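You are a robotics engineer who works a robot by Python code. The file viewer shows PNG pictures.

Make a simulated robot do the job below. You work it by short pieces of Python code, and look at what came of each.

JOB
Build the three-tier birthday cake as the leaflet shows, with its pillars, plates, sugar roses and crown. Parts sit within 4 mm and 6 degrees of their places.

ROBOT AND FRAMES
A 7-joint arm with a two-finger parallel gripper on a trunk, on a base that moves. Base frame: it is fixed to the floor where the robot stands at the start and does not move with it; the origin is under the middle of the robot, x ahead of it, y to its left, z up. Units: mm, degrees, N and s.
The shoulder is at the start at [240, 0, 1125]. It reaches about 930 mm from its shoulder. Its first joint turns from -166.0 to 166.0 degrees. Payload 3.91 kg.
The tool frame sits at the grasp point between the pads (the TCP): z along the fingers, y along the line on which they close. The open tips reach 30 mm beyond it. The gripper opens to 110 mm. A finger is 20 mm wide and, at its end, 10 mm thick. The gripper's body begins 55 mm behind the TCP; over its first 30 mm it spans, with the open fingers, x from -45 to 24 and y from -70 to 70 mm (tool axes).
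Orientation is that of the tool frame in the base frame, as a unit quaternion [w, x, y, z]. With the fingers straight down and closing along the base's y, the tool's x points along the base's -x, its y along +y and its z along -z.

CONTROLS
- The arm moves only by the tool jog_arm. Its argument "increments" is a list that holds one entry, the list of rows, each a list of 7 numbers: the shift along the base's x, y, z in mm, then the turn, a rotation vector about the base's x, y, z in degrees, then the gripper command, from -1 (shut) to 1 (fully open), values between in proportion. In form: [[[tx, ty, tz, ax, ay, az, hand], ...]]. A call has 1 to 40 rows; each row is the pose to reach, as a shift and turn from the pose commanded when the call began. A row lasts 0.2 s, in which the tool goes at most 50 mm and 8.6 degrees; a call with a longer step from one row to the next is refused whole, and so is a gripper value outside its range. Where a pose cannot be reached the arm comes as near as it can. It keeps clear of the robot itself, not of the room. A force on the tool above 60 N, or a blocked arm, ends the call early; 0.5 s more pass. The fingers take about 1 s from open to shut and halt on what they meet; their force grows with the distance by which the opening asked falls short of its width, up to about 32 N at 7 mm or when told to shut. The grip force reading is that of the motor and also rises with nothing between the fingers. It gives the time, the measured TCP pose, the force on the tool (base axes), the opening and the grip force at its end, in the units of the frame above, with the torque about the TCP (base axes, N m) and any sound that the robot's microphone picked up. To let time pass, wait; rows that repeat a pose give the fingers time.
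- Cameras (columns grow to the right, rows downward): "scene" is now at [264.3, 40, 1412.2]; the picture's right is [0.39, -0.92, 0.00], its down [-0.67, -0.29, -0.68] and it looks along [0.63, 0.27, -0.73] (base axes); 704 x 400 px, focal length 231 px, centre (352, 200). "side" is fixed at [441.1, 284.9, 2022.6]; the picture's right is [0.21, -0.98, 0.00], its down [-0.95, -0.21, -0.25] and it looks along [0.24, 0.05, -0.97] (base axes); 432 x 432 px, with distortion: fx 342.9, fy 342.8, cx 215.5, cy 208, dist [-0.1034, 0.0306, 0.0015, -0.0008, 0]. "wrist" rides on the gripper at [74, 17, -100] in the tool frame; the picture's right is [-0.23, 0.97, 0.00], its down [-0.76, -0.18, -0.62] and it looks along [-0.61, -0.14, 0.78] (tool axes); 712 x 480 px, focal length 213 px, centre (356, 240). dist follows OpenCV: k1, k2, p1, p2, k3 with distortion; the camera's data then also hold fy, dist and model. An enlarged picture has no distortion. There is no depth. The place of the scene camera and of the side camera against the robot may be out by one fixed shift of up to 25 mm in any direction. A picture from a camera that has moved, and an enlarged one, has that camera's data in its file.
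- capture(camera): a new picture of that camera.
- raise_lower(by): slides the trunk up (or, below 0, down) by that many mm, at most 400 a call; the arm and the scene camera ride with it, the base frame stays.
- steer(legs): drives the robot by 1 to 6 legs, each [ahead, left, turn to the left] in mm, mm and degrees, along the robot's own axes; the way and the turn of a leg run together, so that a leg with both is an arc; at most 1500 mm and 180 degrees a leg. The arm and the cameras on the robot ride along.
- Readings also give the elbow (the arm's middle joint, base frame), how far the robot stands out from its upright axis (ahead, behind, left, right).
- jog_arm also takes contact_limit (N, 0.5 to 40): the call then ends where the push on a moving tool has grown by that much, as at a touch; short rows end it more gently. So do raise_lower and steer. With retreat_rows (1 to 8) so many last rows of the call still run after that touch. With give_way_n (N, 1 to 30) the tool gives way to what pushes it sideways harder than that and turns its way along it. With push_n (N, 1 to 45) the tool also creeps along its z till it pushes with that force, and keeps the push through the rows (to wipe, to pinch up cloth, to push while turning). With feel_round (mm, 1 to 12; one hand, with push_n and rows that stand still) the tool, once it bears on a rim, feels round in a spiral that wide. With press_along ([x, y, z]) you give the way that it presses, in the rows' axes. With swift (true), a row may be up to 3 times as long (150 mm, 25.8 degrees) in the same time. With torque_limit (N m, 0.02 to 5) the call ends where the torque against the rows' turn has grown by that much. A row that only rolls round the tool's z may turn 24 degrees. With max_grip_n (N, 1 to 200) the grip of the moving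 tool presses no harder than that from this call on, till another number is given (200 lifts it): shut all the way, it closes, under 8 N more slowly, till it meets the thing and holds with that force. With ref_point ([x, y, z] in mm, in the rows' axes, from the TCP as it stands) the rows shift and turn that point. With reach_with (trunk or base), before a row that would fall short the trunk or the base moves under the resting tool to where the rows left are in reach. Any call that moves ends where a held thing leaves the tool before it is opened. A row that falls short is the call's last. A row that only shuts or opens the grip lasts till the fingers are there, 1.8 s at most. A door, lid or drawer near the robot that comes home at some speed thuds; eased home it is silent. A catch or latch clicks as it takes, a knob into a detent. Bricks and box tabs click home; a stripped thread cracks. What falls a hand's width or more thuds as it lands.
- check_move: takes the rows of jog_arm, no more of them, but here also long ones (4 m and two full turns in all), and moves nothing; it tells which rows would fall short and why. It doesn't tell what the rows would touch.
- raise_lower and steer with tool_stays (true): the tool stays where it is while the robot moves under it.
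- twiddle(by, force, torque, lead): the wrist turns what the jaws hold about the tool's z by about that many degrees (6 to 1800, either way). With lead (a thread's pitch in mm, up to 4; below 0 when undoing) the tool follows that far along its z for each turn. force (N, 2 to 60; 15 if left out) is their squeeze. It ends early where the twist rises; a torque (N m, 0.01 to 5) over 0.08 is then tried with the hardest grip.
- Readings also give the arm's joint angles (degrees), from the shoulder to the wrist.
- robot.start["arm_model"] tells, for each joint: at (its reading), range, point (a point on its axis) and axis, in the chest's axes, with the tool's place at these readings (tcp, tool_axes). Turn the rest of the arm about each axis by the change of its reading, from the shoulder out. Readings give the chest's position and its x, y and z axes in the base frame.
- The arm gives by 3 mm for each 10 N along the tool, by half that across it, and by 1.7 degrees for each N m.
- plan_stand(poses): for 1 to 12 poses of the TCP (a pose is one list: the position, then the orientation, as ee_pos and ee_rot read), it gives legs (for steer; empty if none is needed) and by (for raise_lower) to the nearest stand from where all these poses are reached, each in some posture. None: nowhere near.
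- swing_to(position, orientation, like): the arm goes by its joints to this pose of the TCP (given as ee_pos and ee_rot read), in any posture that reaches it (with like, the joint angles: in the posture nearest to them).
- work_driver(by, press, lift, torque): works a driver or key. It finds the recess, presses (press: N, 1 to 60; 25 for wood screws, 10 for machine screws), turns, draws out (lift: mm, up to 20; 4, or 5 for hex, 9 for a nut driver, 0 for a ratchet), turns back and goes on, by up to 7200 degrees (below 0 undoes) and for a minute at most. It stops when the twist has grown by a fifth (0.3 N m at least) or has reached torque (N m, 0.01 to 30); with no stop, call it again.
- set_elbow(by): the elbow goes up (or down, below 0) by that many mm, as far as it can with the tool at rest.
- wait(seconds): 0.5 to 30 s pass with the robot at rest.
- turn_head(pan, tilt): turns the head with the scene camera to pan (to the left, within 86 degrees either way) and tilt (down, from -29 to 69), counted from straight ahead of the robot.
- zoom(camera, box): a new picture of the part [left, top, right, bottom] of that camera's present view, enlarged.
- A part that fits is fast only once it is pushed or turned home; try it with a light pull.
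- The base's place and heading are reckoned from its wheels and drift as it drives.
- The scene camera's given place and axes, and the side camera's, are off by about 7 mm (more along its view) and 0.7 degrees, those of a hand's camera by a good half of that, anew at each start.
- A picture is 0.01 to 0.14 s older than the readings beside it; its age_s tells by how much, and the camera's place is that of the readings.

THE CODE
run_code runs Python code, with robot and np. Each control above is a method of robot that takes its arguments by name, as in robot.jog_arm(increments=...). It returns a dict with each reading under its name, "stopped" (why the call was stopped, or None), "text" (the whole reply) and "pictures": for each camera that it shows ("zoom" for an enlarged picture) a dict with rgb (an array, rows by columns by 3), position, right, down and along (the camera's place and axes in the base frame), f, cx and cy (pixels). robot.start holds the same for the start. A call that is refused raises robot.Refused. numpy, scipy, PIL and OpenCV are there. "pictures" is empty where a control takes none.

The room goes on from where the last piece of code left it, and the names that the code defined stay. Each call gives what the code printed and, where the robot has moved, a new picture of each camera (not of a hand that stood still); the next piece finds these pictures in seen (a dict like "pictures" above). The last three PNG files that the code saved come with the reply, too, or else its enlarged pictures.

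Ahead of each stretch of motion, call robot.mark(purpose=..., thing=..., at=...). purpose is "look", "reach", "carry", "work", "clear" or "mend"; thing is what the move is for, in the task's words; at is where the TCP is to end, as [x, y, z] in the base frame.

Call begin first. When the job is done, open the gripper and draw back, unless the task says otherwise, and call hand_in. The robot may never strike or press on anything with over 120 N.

Request:
begin()

```text
The code runs in /workdir/runs/start0.
clock: 0.0
ee_pos: [601.3, -207.8, 1188.8]
ee_rot: [0.0, 0.0, 1.0, 0.001]
wrist_force: [0.3, 0.5, 0.9]
wrist_torque: [-0.01, 0.03, 0.02]
opening: 110.1
finger_force: 0.0
joint angles: [85.9, 107.4, -61.6, 104.8, -64.3, 111.2, -151.8]
elbow: [295.1, -335.4, 1248.5]
trunk travel left (down, up): [-640.0, 42.0]
robot x, y, heading: [1.1, 0.4, 0.1]
stands out: [650.0, 340.0, 340.0, 407.0]
chest position: [140.6, 0.1, 1126.0]
chest axes: [[1.0, 0.0, 0.0], [0.0, 1.0, 0.0], [0.0, 0.0, 1.0]]
head pan, tilt: [23.0, 46.9]
at 0 s; pictures: scene, wrist, side
```

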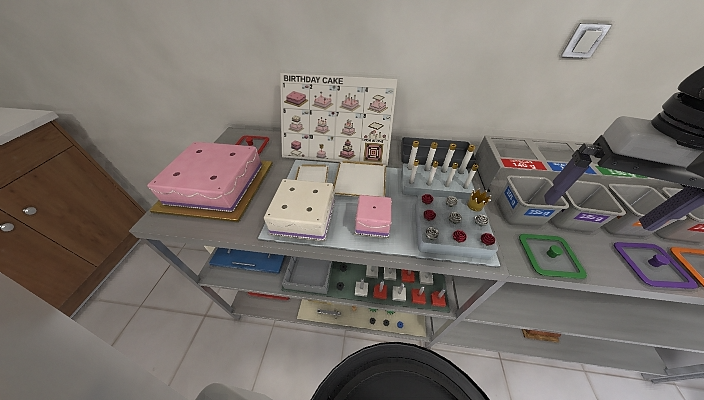

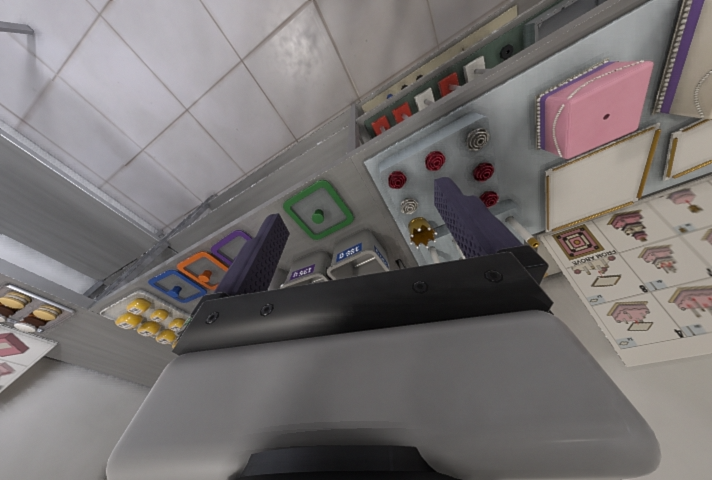

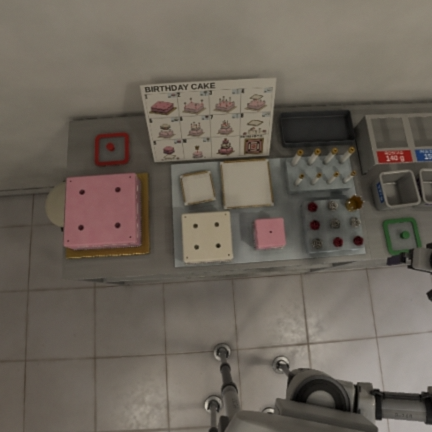

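```python
from PIL import Image
import os
print(robot.start.keys())
print(robot.start['arm_model'])
def sv(p,name):
    Image.fromarray(p['rgb']).save(name)
def Z(cam,box,name=None):
    r=robot.zoom(camera=cam,box=box)
    p=r['pictures']['zoom']
    if name: sv(p,name)
    return p
p=Z('scene',[275,65,405,170],'l1.png'); print({k:v for k,v in p.items() if k!='rgb'},p['rgb'].shape)
p=Z('side',[135,72,285,170],'l2.png'); print({k:v for k,v in p.items() if k!='rgb'},p['rgb'].shape)
for c,p in robot.start['pictures'].items(): print(c,{k:v for k,v in p.items() if k!='rgb'})
```

```text
dict_keys(['stopped', 'text', 'clock', 'ee_pos', 'ee_rot', 'wrist_force', 'wrist_torque', 'opening', 'finger_force', 'joint angles', 'elbow', 'trunk travel left (down, up)', 'robot x, y, heading', 'stands out', 'chest position', 'chest axes', 'head pan, tilt', 'pictures', 'arm_model'])
{'at': [85.86, 107.36, -61.63, 104.8, -64.3, 111.2, -151.78], 'range': [[-164.0, 164.0], [-66.0, 124.0], [-147.0, 147.0], [2.0, 147.0], [-164.0, 164.0], [-115.0, 115.0], [-172.0, 172.0]], 'point': [[100.0, 0.0, 100.0], [100.0, 0.0, 0.0], [107.4, -102.8, 32.2], [155.4, -335.5, 123.4], [260.1, -315.3, 179.4], [461.1, -207.3, 268.1], [461.2, -207.3, 198.1]], 'axis': [[0.0, 0.0, -1.0], [-0.9974, -0.0721, 0.0], [0.0688, -0.952, 0.2984], [-0.4929, 0.2276, 0.8398], [0.821, 0.4412, 0.3623], [-0.4733, 0.8809, -0.0001], [0.0006, 0.0002, -1.0]], 'slides': [False, False, False, False, False, False, False], 'tcp': [461.2, -207.2, 63.1], 'tool_axes': [[-1.0, -0.0005, -0.0006], [-0.0005, 1.0, 0.0002], [0.0006, 0.0002, -1.0]]}
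{'position': array([ 264.3,   40. , 1412.2]), 'right': array([ 0.3907, -0.9205,  0.    ]), 'down': array([-0.6718, -0.2851, -0.6837]), 'along': array([ 0.6293,  0.2671, -0.7298]), 'f': 880.6, 'cx': 397.7, 'cy': 514.3, 'age_s': 0.109} (400, 704, 3)
{'position': array([ 441.1,  284.9, 2022.6]), 'right': array([ 0.2124, -0.9772,  0.    ]), 'down': array([-0.9461, -0.2056, -0.2504]), 'along': array([ 0.2447,  0.0532, -0.9681]), 'f': 966.0, 'cx': 231.6, 'cy': 465.6, 'age_s': 0.089} (432, 432, 3)
scene {'position': array([ 264.3,   40. , 1412.2]), 'right': array([ 0.3907, -0.9205,  0.    ]), 'down': array([-0.6718, -0.2851, -0.6837]), 'along': array([ 0.6293,  0.2671, -0.7298]), 'f': 231.2, 'cx': 352.0, 'cy': 200.0, 'age_s': 0.109}
wrist {'position': array([ 527.5, -190.9, 1288.2]), 'right': array([0.2261, 0.9742, 0.0015]), 'down': array([ 0.7602, -0.1774,  0.6249]), 'along': array([ 0.6091, -0.1401, -0.7806]), 'f': 212.9, 'cx': 356.0, 'cy': 240.0, 'age_s': 0.106}
side {'position': array([ 441.1,  284.9, 2022.6]), 'right': array([ 0.2124, -0.9772,  0.    ]), 'down': array([-0.9461, -0.2056, -0.2504]), 'along': array([ 0.2447,  0.0532, -0.9681]), 'f': 342.9, 'cx': 215.5, 'cy': 208.0, 'fy': 342.8, 'dist': array([-0.1034,  0.0306,  0.0015, -0.0008,  0.    ]), 'model': 'radial', 'age_s': 0.089}
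at 0 s; pictures: l1.png, l2.png
```

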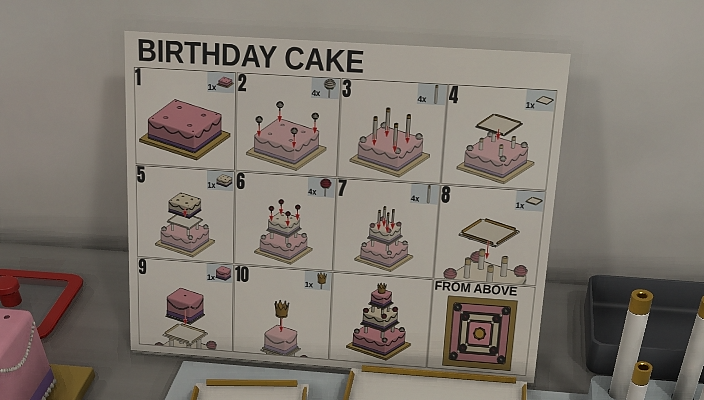

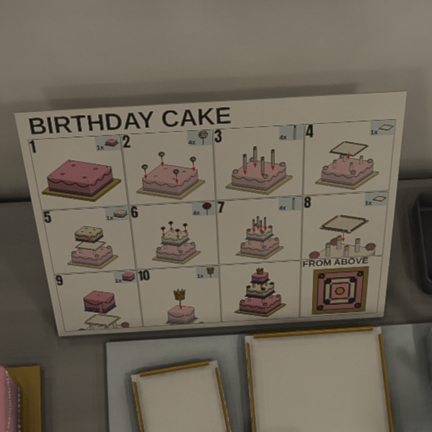

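```python
def up(p,name,s=2):
    im=Image.fromarray(p['rgb']); im=im.resize((im.width*s,im.height*s),Image.LANCZOS); im.save(name)
up(Z('scene',[278,78,342,114]),'a.png')
up(Z('scene',[335,80,399,116]),'b.png')
up(Z('scene',[278,104,342,140]),'c.png')
```

```text
at 0 s; pictures: a.png, b.png, c.png
```

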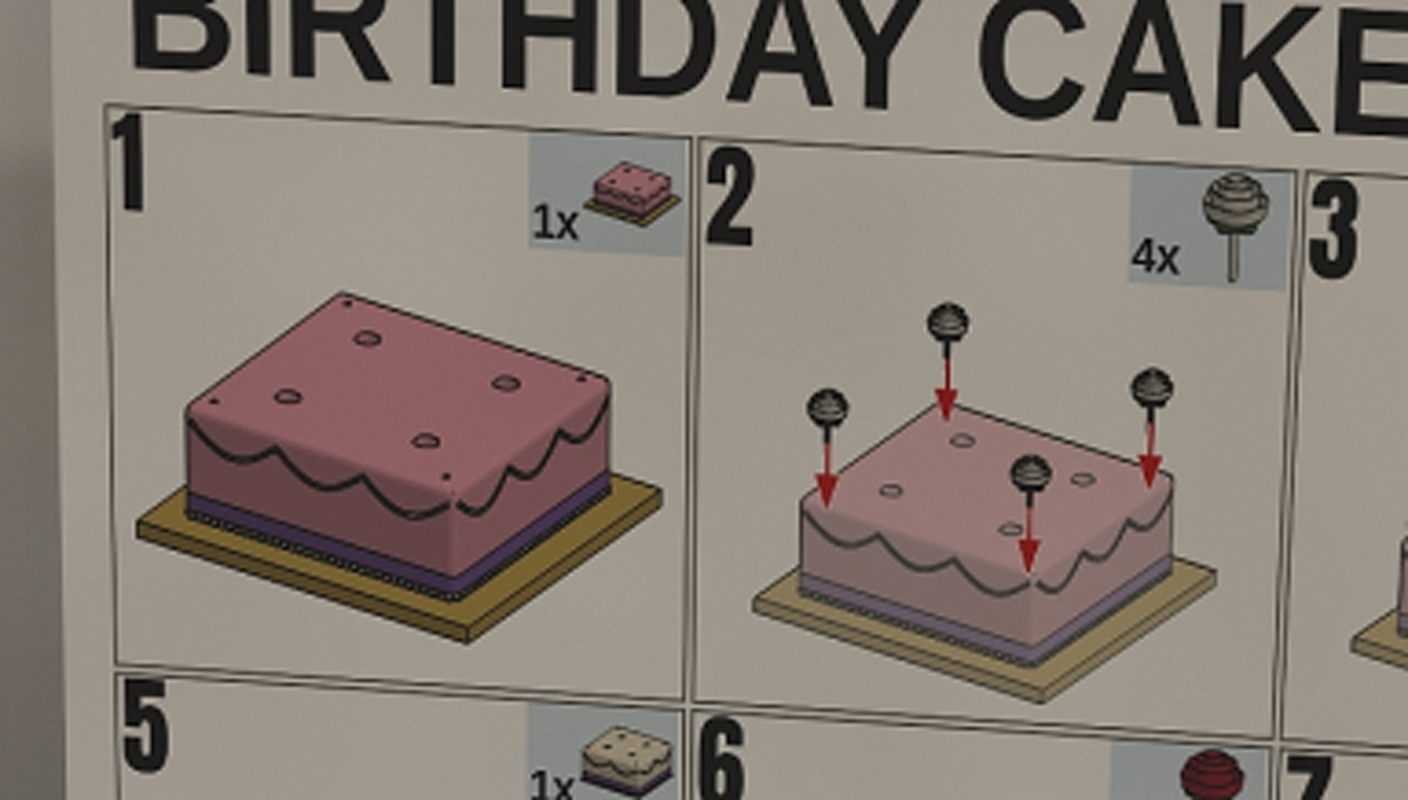

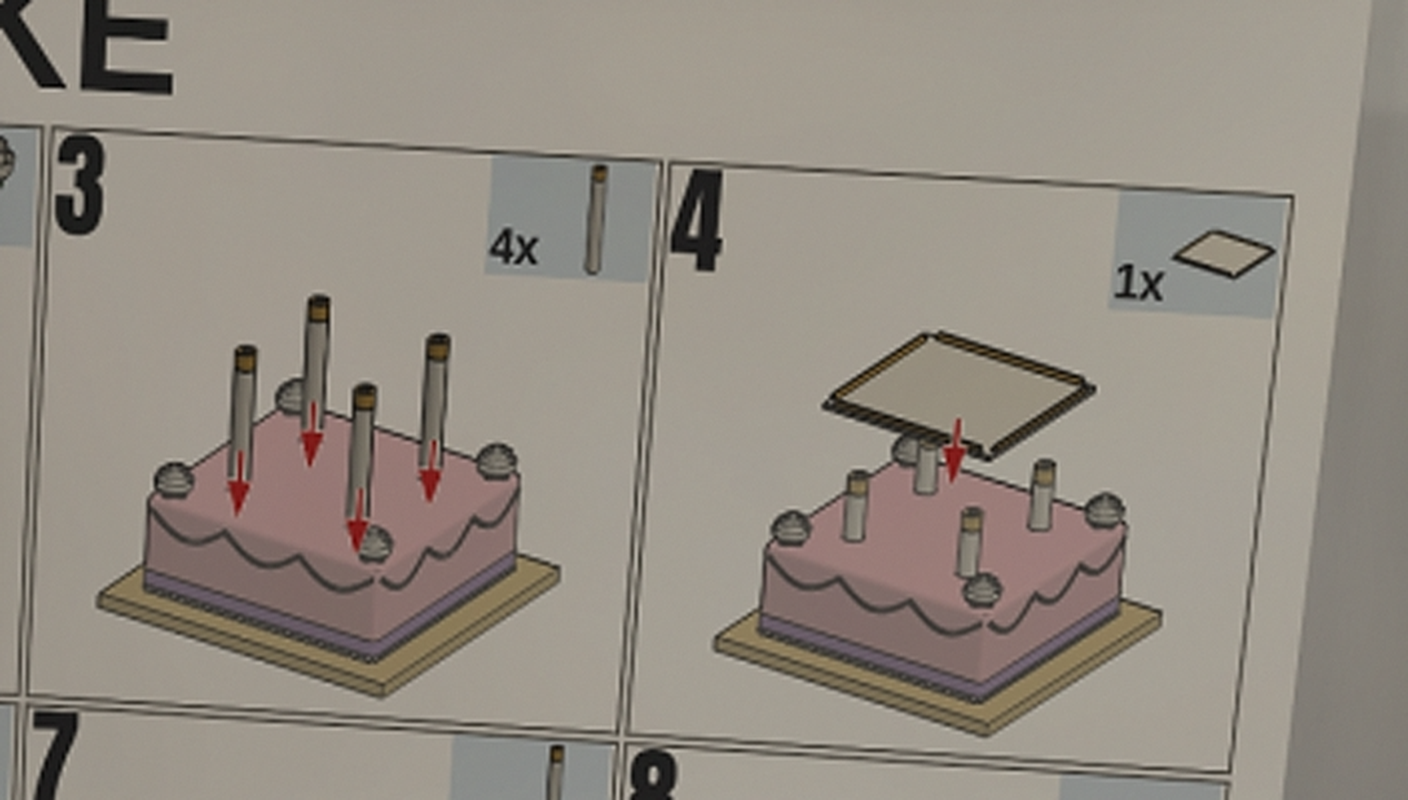

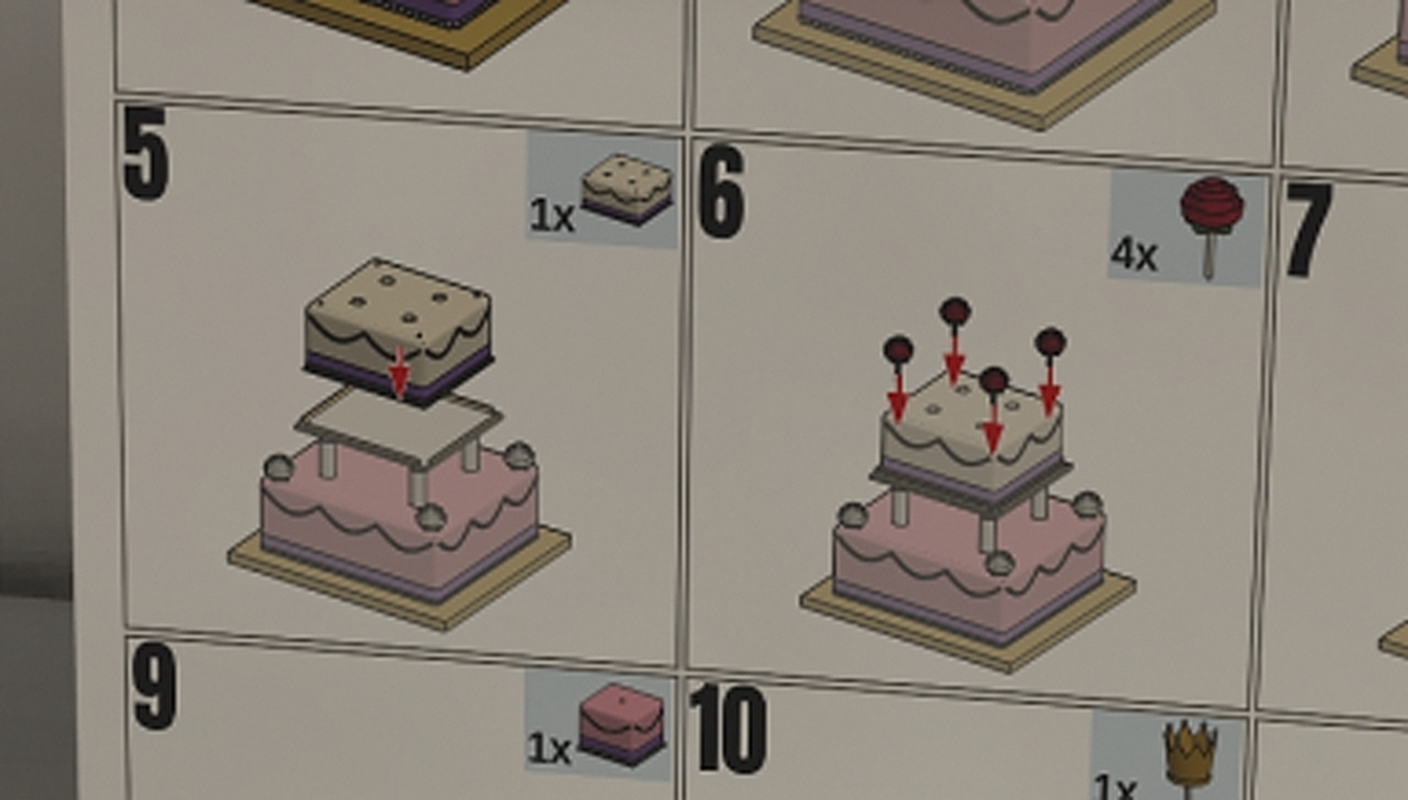

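```python
up(Z('scene',[333,106,397,142]),'a.png')
up(Z('scene',[278,128,342,164]),'b.png')
up(Z('scene',[332,130,396,166]),'c.png')
```

```text
at 0 s; pictures: a.png, b.png, c.png
```

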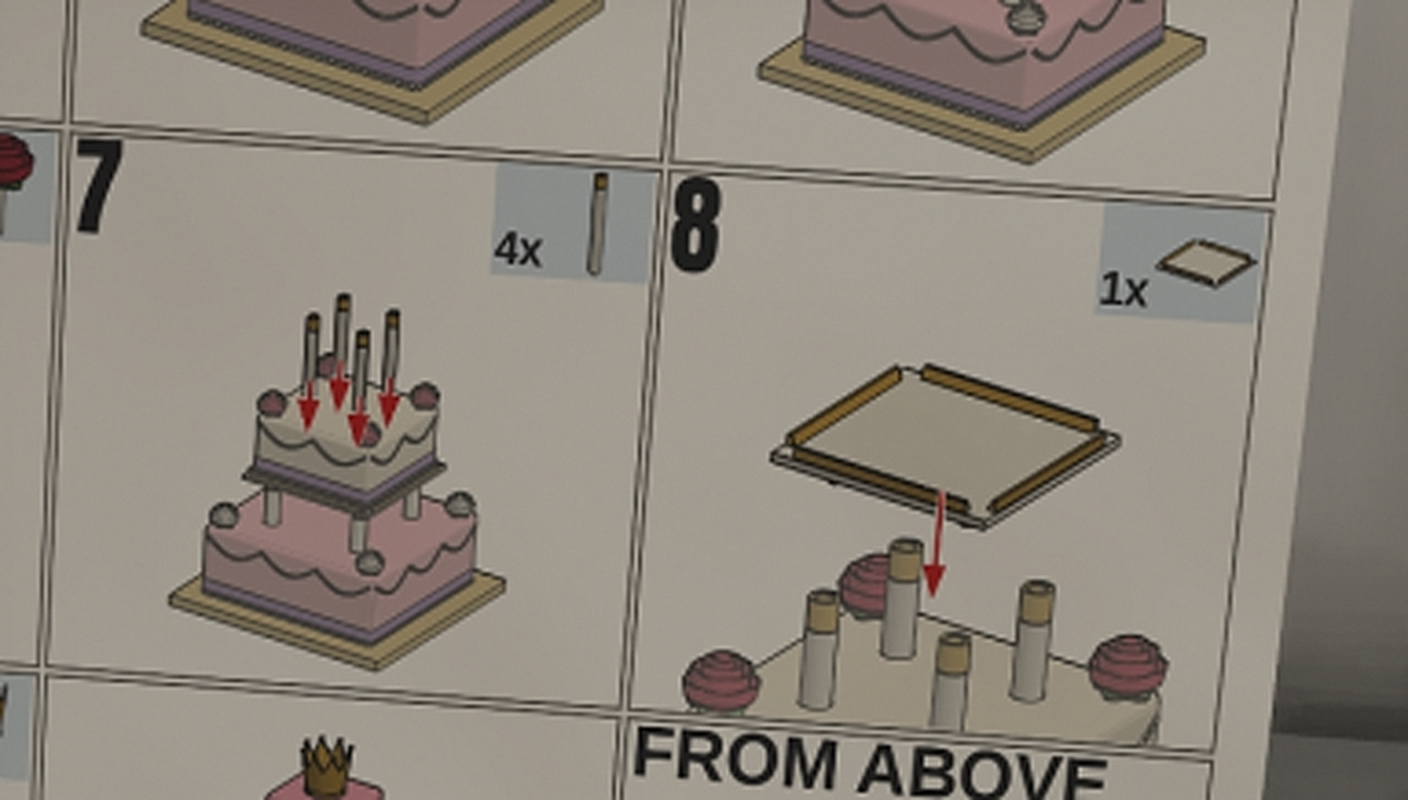

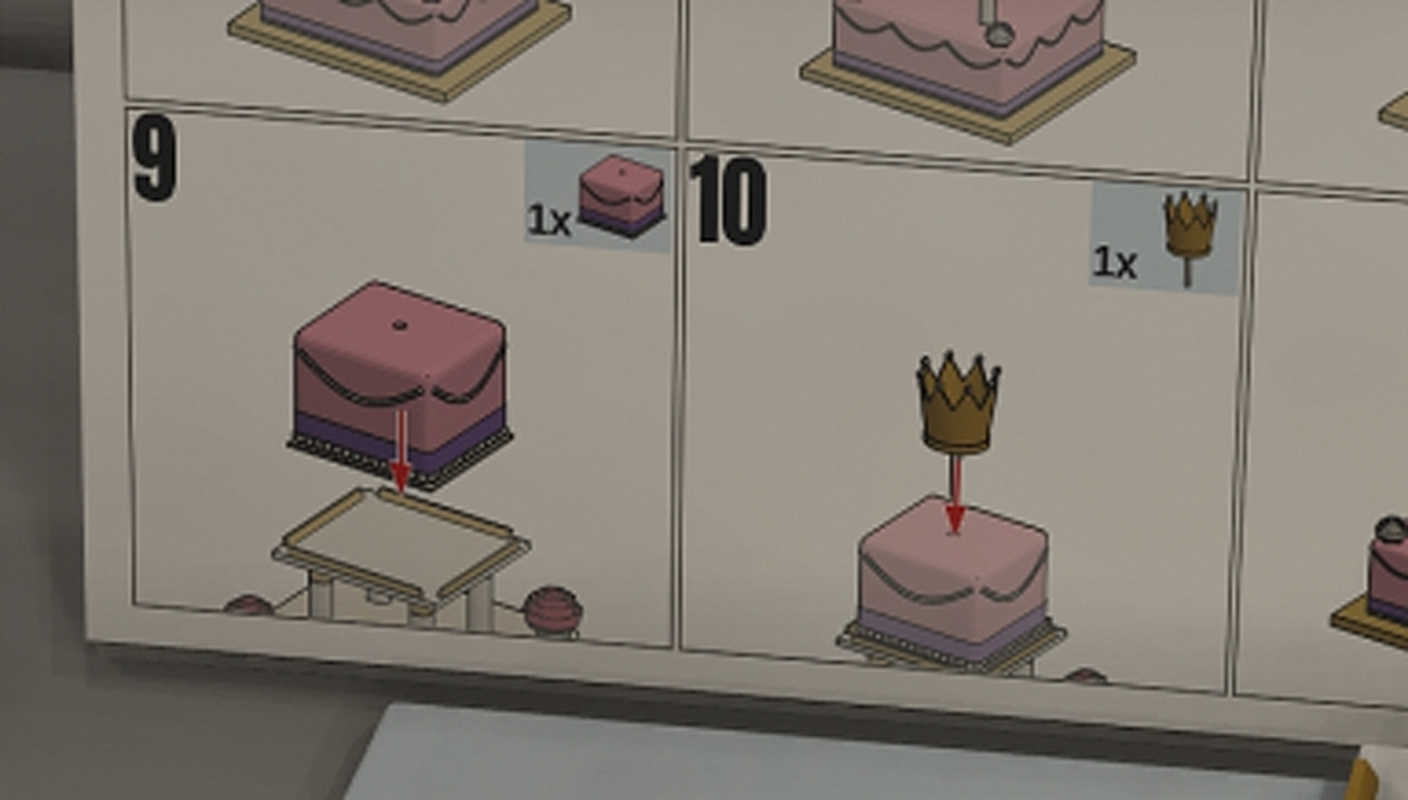

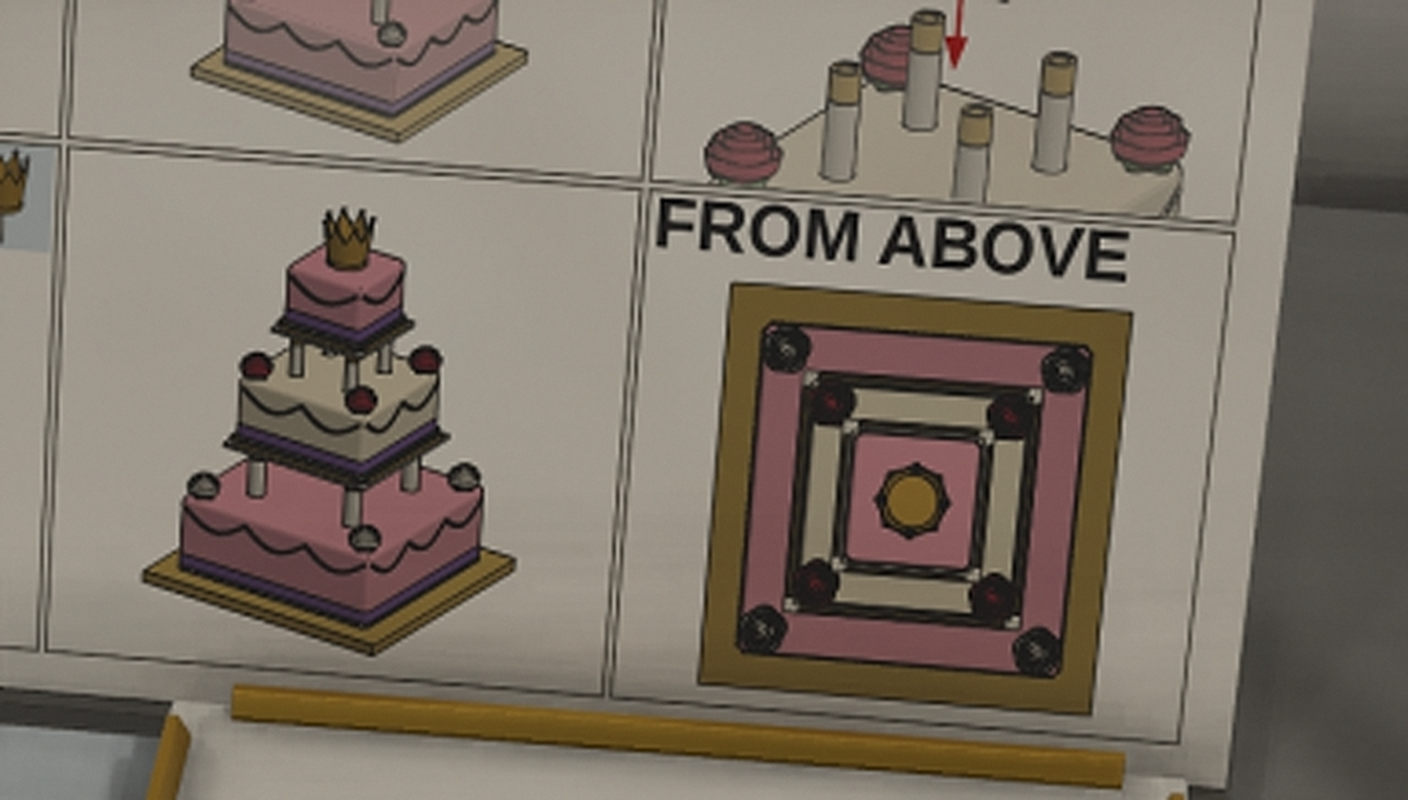

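```python
zs={}
zs['s_base']=Z('scene',[140,130,280,225]); up(zs['s_base'],'a.png')
zs['s_mid']=Z('scene',[255,152,410,248]); up(zs['s_mid'],'b.png')
zs['s_ros']=Z('scene',[385,130,520,268]); up(zs['s_ros'],'c.png')
```

```text
at 0 s; pictures: a.png, b.png, c.png
```

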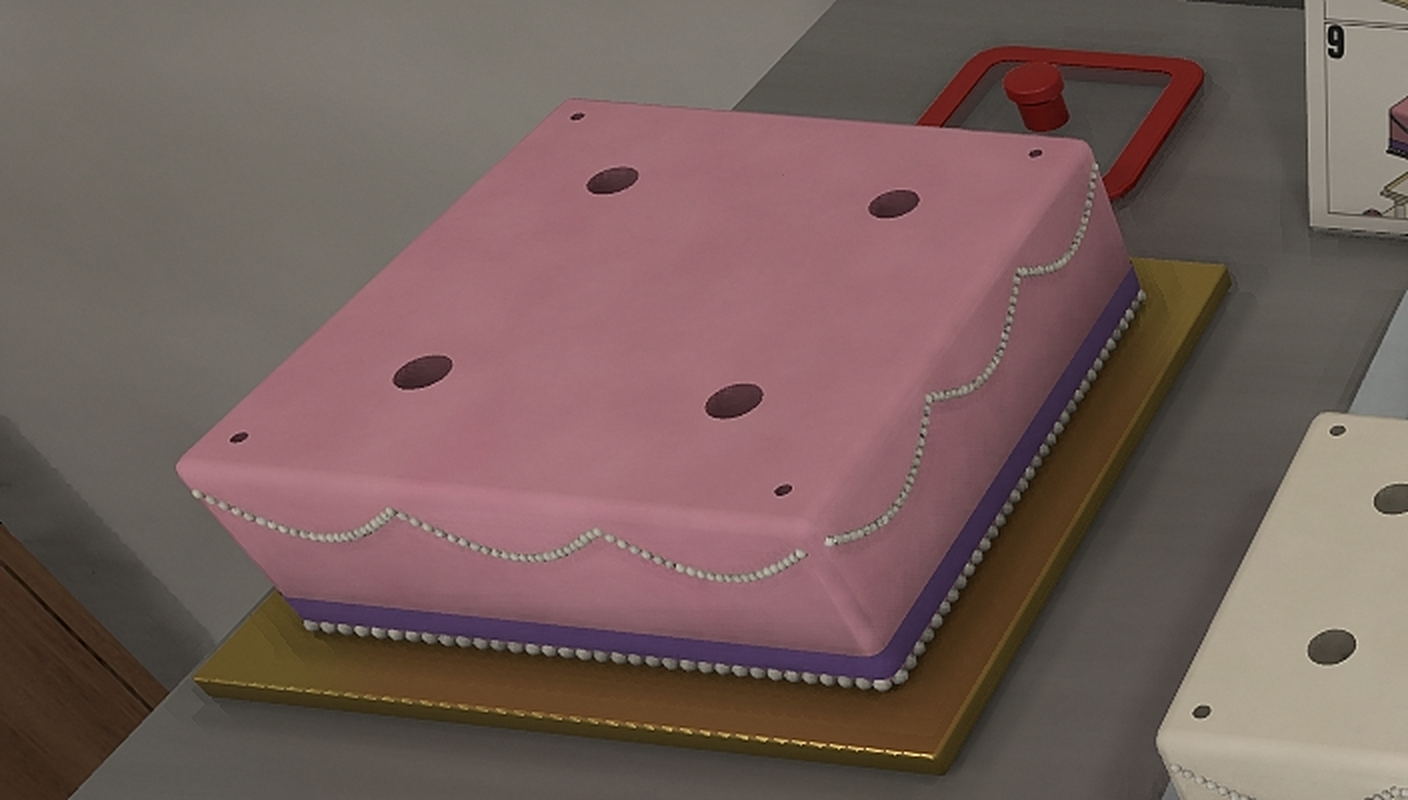

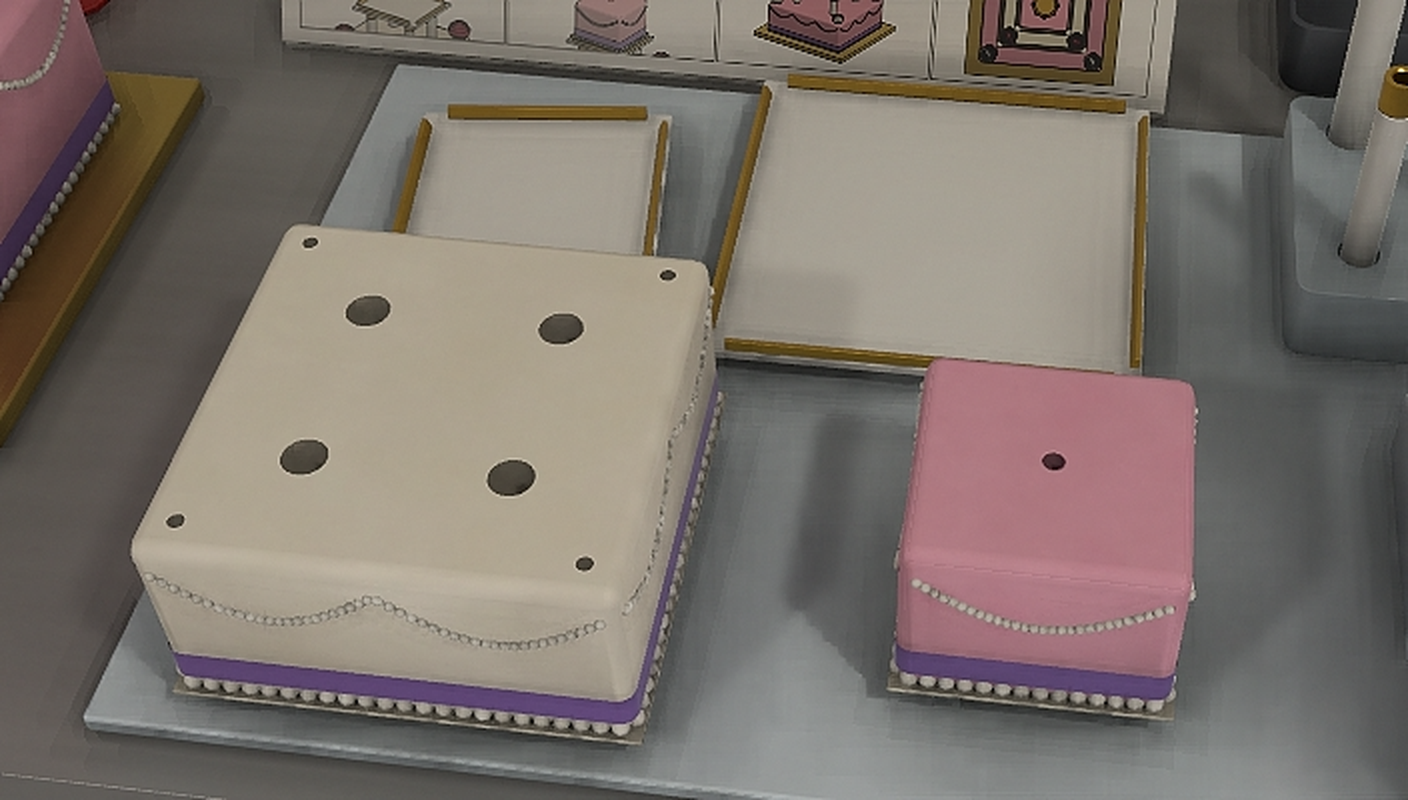

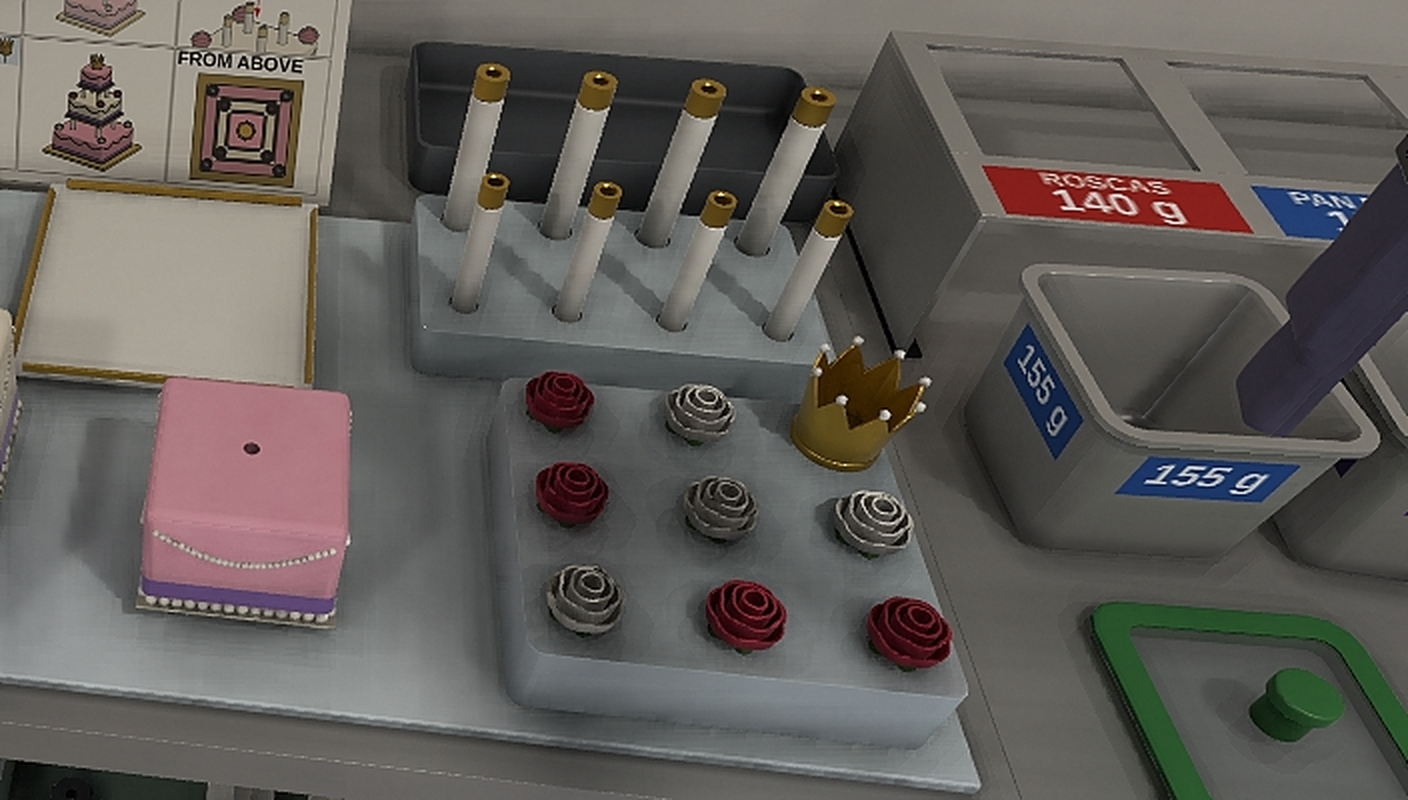

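```python
zs['d_base']=Z('side',[50,160,160,270]); up(zs['d_base'],'a.png')
zs['d_mid']=Z('side',[170,150,295,275]); up(zs['d_mid'],'b.png')
zs['d_ros']=Z('side',[265,135,385,265]); up(zs['d_ros'],'c.png')
```

```text
at 0 s; pictures: a.png, b.png, c.png
```

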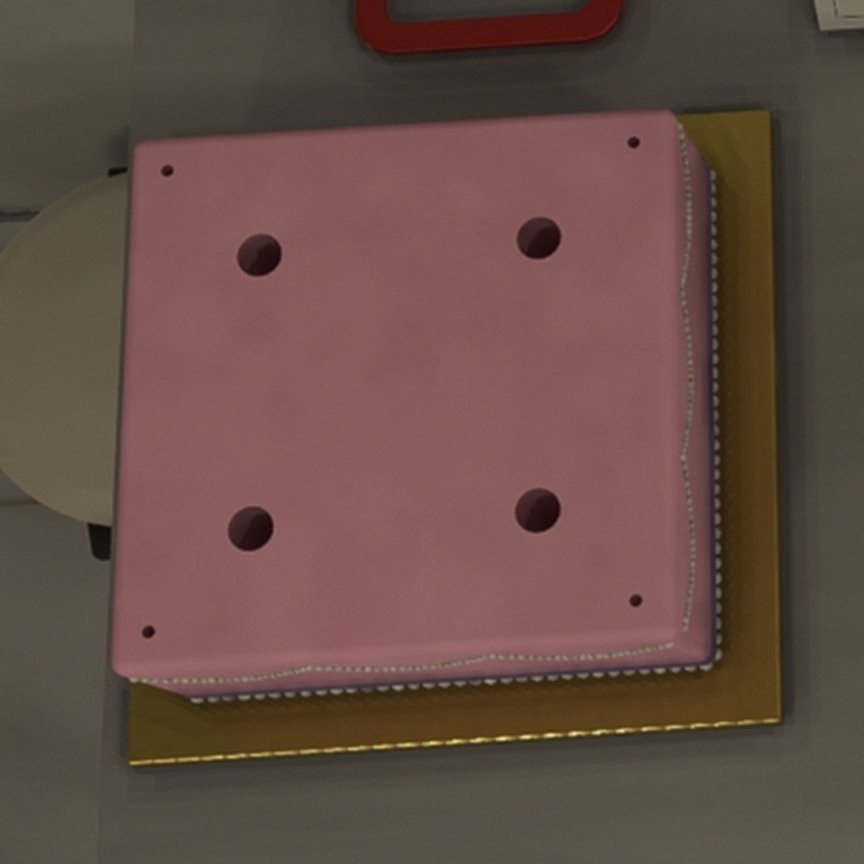

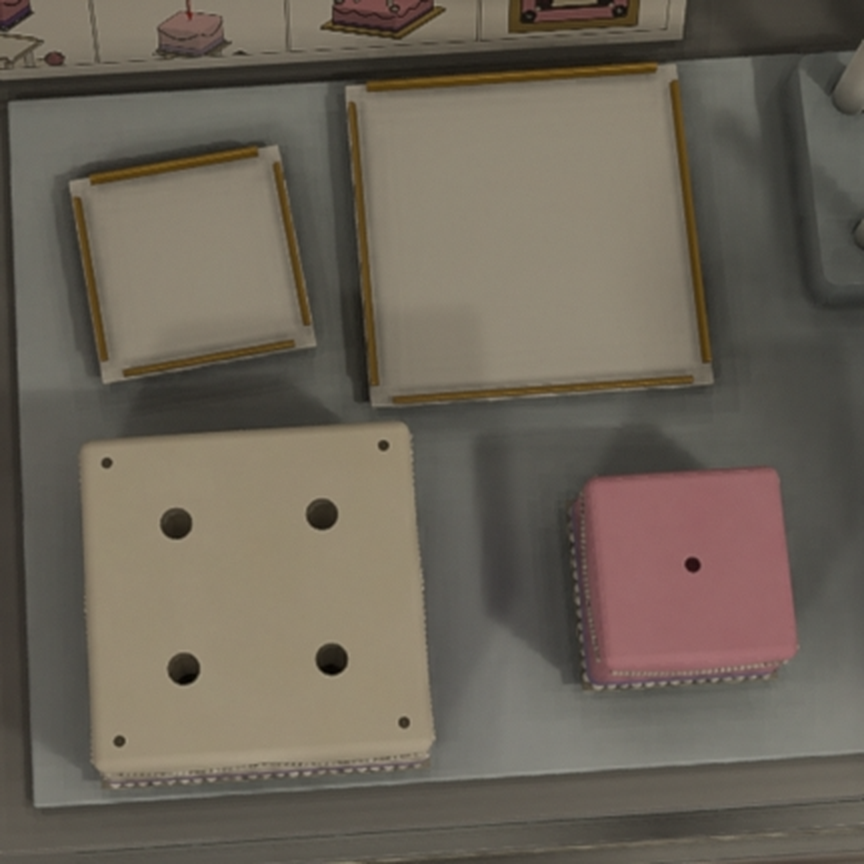

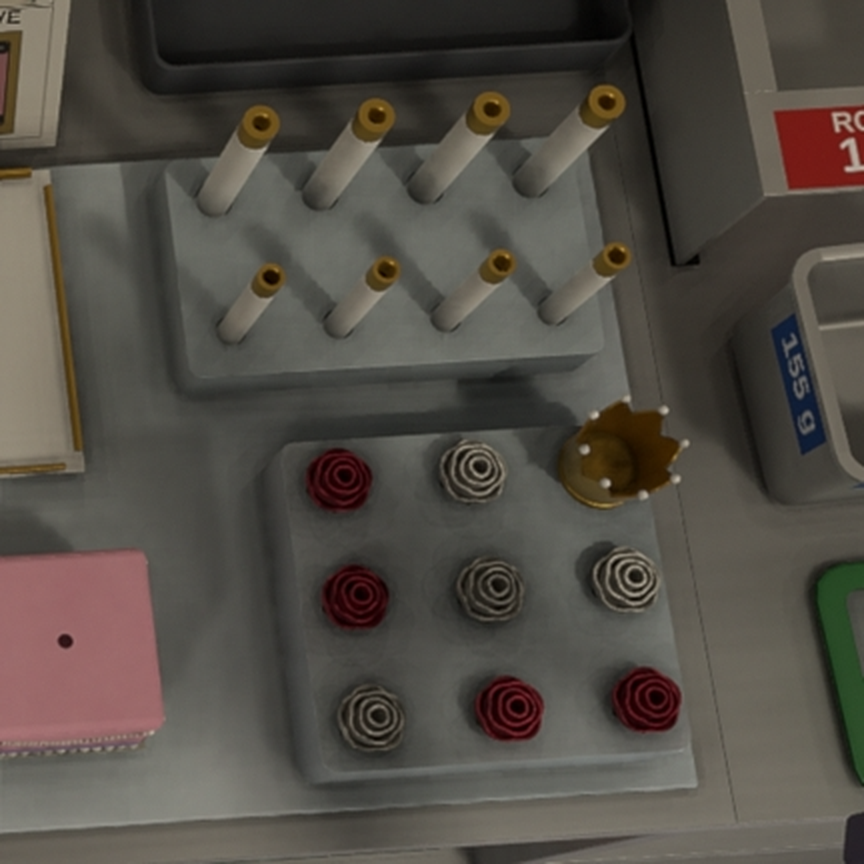

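```python
import cv2
from scipy.spatial.transform import Rotation as Rot
from scipy.optimize import least_squares
np.set_printoptions(precision=2,suppress=True,linewidth=160)
def ray(p,u,v):
    d=p['along']+p['right']*(u-p['cx'])/p['f']+p['down']*(v-p['cy'])/p['f']
    return np.array(p['position'],float),d/np.linalg.norm(d)
def proj(p,X):
    d=np.array(X,float)-p['position']
    z=d@p['along']
    return np.stack([p['cx']+p['f']*(d@p['right'])/z,p['cy']+p['f']*(d@p['down'])/z],-1)
def tri(rays):
    A=np.zeros((3,3));b=np.zeros(3)
    for o,d in rays:
        M=np.eye(3)-np.outer(d,d);A+=M;b+=M@o
    X=np.linalg.solve(A,b)
    return X,[np.linalg.norm(np.cross(X-o,d)) for o,d in rays]
def onz(p,u,v,z):
    o,d=ray(p,u,v); return o+d*(z-o[2])/d[2]
def r2(p,u,v,s=2): return ray(p,(u+.5)/s-.5,(v+.5)/s-.5)
pairs={
'B_rFL':('base',(577,117),(167,171)),'B_rFR':('base',(1035,153.5),(633.5,142.5)),'B_rNL':('base',(239,437),(148,631.5)),'B_rNR':('base',(783.5,490),(635.5,600.5)),
'B_pFL':('base',(612,180),(259,255)),'B_pFR':('base',(894,203.5),(539,238)),'B_pNL':('base',(423,372),(250.5,528.5)),'B_pNR':('base',(734,401),(537.5,510.5)),
'board_NL':('base',(196,680),(129,763)),'board_NR':('base',(940,757),(781,720)),'board_FR':('base',(1227,265),(770,111)),
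'M_rFL':('mid',(310,242.5),(106.5,463)),'M_rFR':('mid',(668,275),(383.5,445.5)),'M_rNL':('mid',(175.5,521),(119,741)),'M_rNR':('mid',(584.5,564),(404,722.5)),
'M_pFL':('mid',(368,310.5),(176,523.5)),'M_pFR':('mid',(561,328.5),(322,514.5)),'M_pNL':('mid',(304,456.5),(183.5,669)),'M_pNR':('mid',(511,478),(331.5,659.5)),
'T_h':('mid',(1053.5,461.5),(692.5,564.5)),
'tray_FL':('mid',(395,66),(9,101)),'tray_NL':('mid',(85,717),(34,803)),
'BP_FL':('mid',(765,82),(346,87)),'BP_FR':('mid',(1150,112),(677,65)),
'SP_FR':('mid',(671,117),(277,146)),'SP_FL':('mid',(423,115),(69,182)),
'L1':('ros',(492,72),(261,122)),'L2':('ros',(599,80),(376,115)),'L3':('ros',(708,88),(491,108)),'L4':('ros',(818,96),(607,102)),
'S1':('ros',(495,181),(270,277)),'S2':('ros',(607,190),(386,270)),'S3':('ros',(721,199),(502,263)),'S4':('ros',(837,208),(617,256)),
'r11':('ros',(564,386),(344,475)),'r12':('ros',(707,398),(479,467)),'r21':('ros',(577,479),(361,593)),'r22':('ros',(729,492),(497,584)),'r23':('ros',(884,505),(635,575)),
'r31':('ros',(592,583),(378,714)),'r32':('ros',(755,599),(517,705)),'r33':('ros',(921,614),(656,696)),
}
P0={}
for k,(g,a,b) in pairs.items():
    X,e=tri([r2(zs['s_'+g],*a),r2(zs['d_'+g],*b)]); P0[k]=X; print(k,X,np.round(e,1))
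```

```text
B_rFL [702.96 843.4  941.89] [1.2 1.2]
B_rFR [759.96 647.46 939.73] [1.4 1.4]
B_rNL [506.17 786.6  942.76] [0.2 0.2]
B_rNR [562.88 591.36 939.53] [0.6 0.6]
B_pFL [674.52 792.04 942.05] [1. 1.]
B_pFR [708.4  675.55 940.53] [1.3 1.3]
B_pNL [557.6  758.5  941.88] [0.5 0.5]
B_pNR [591.23 642.38 940.26] [0.7 0.7]
board_NL [452.61 817.77 853.27] [0.3 0.3]
board_NR [534.39 537.93 849.07] [0.6 0.6]
board_FR [815.14 617.46 851.55] [1.6 1.6]
M_rFL [666.05 433.3  937.25] [1.4 1.4]
M_rFR [702.89 306.14 935.67] [1.9 1.9]
M_rNL [539.21 397.61 936.14] [0.7 0.7]
M_rNR [576.1  270.42 933.7 ] [1.3 1.3]
M_pFL [644.65 394.56 936.48] [1.4 1.4]
M_pFR [663.78 327.92 935.8 ] [1.7 1.7]
M_pNL [578.19 375.82 936.14] [1. 1.]
M_pNR [597.49 309.34 934.7 ] [1.4 1.4]
T_h [679.19 150.89 927.68] [2.4 2.4]
tray_FL [867.2  543.9  844.92] [1. 1.]
tray_NL [508.22 441.99 842.17] [0. 0.]
BP_FL [908.38 367.09 858.94] [2.1 2.1]
BP_FR [958.88 196.72 857.18] [2.8 2.8]
SP_FR [868.28 395.7  858.77] [2.1 2.1]
SP_FL [824.38 498.6  860.39] [1.1 1.1]
L1 [949.64 106.51 987.25] [3.1 3.1]
L2 [966.02  49.74 986.65] [3.3 3.3]
L3 [982.38  -7.26 986.19] [3.7 3.7]
L4 [997.82 -64.29 986.44] [3.7 3.7]
S1 [876.36  85.59 968.32] [3.6 3.6]
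S2 [892.35  28.83 968.17] [3.4 3.4]
S3 [908.35 -28.05 968.12] [3.4 3.4]
S4 [924.32 -84.79 968.12] [3.6 3.6]
r11 [800.69  20.49 908.28] [3.3 3.3]
r12 [819.43 -48.22 909.48] [4. 4.]
r21 [740.44   2.86 907.2 ] [3.2 3.2]
r22 [759.51 -65.48 908.58] [4. 4.]
r23 [ 778.41 -133.95  910.53] [4.2 4.2]
r31 [679.95 -14.37 907.49] [3.3 3.3]
r32 [699.03 -83.1  908.54] [3.8 3.8]
r33 [ 717.68 -151.09  910.92] [4.2 4.2]
at 0 s; pictures: none, as the robot has not moved
```

```python
zs['s_m1']=Z('scene',[255,200,345,250]); up(zs['s_m1'],'a.png')
zs['s_m2']=Z('scene',[335,195,415,245]); up(zs['s_m2'],'b.png')
zs['s_m3']=Z('scene',[290,155,395,205]); up(zs['s_m3'],'c.png')
```

```text
at 0 s; pictures: a.png, b.png, c.png
```

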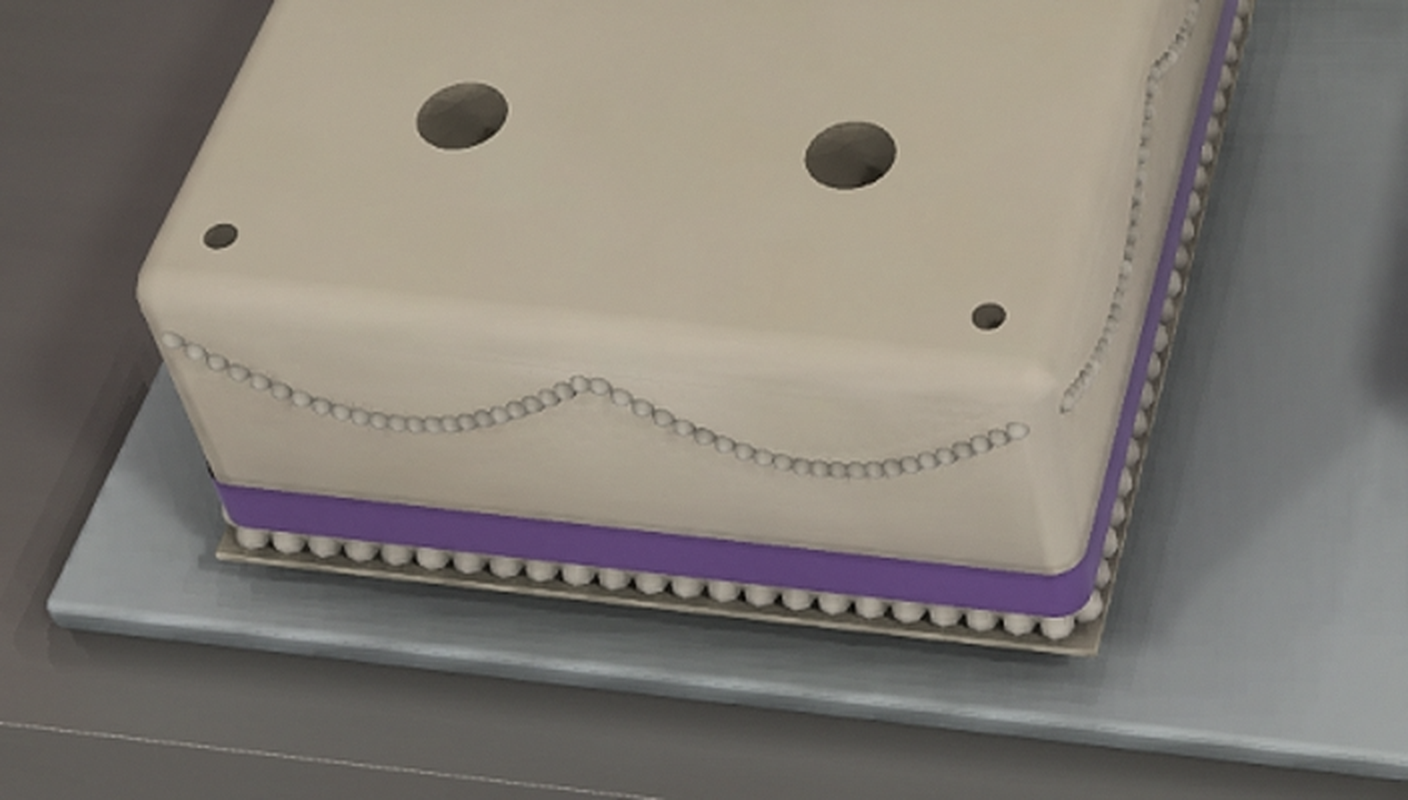

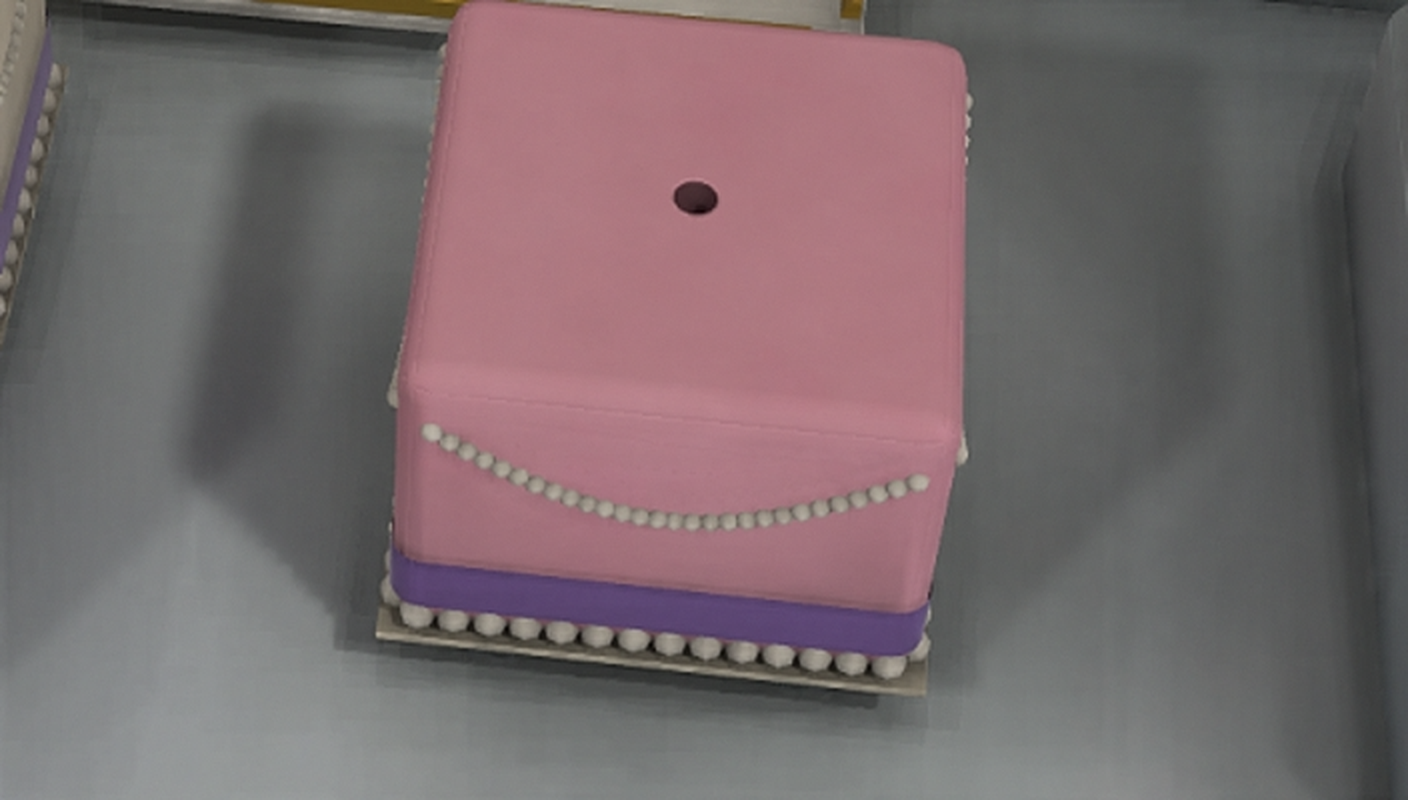

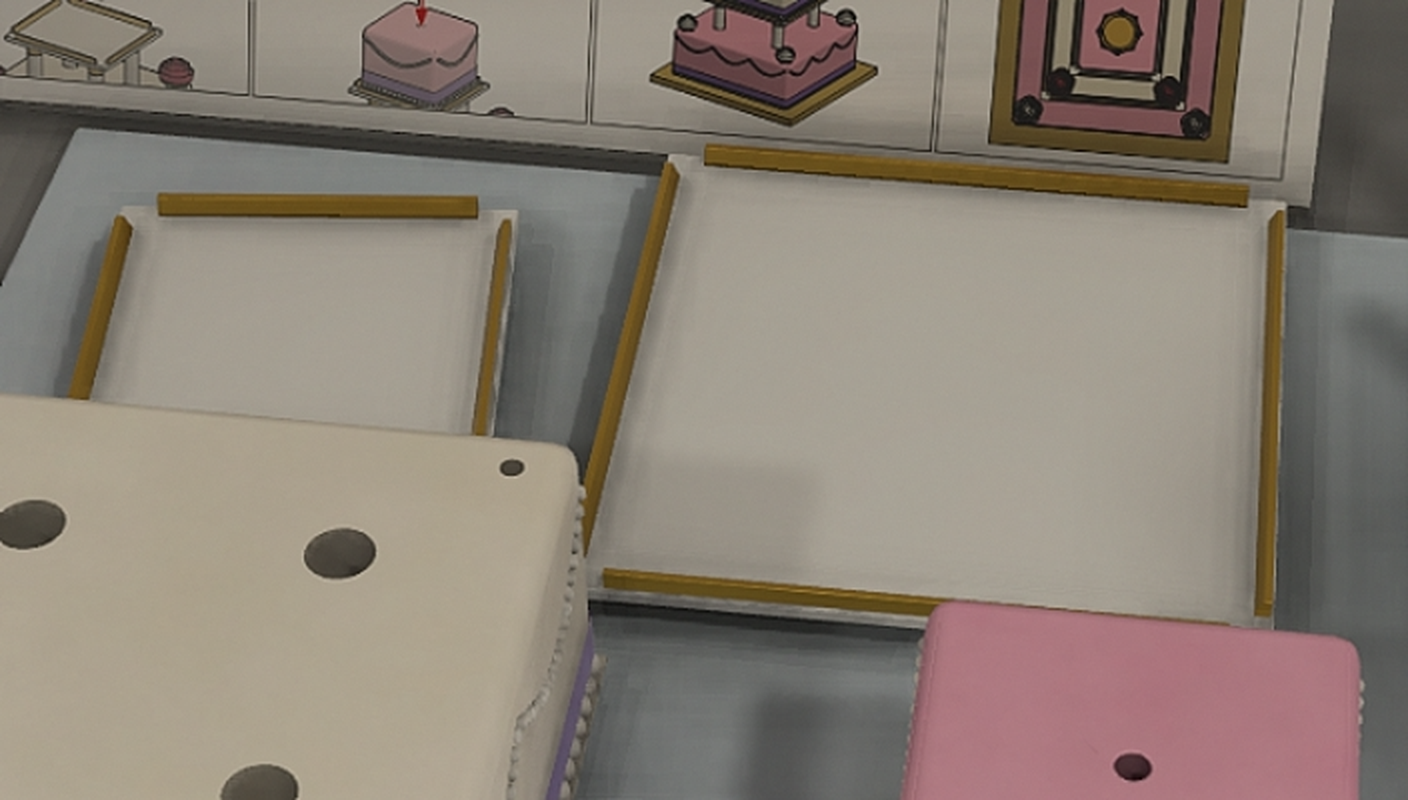

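```python
zs['d_m1']=Z('side',[172,200,244,272]); up(zs['d_m1'],'a.png')
zs['w_m1']=Z('wrist',[520,0,712,240]); up(zs['w_m1'],'b.png')
zs['w_m2']=Z('wrist',[530,110,712,240]); up(zs['w_m2'],'c.png')
```

```text
at 0 s; pictures: a.png, b.png, c.png
```

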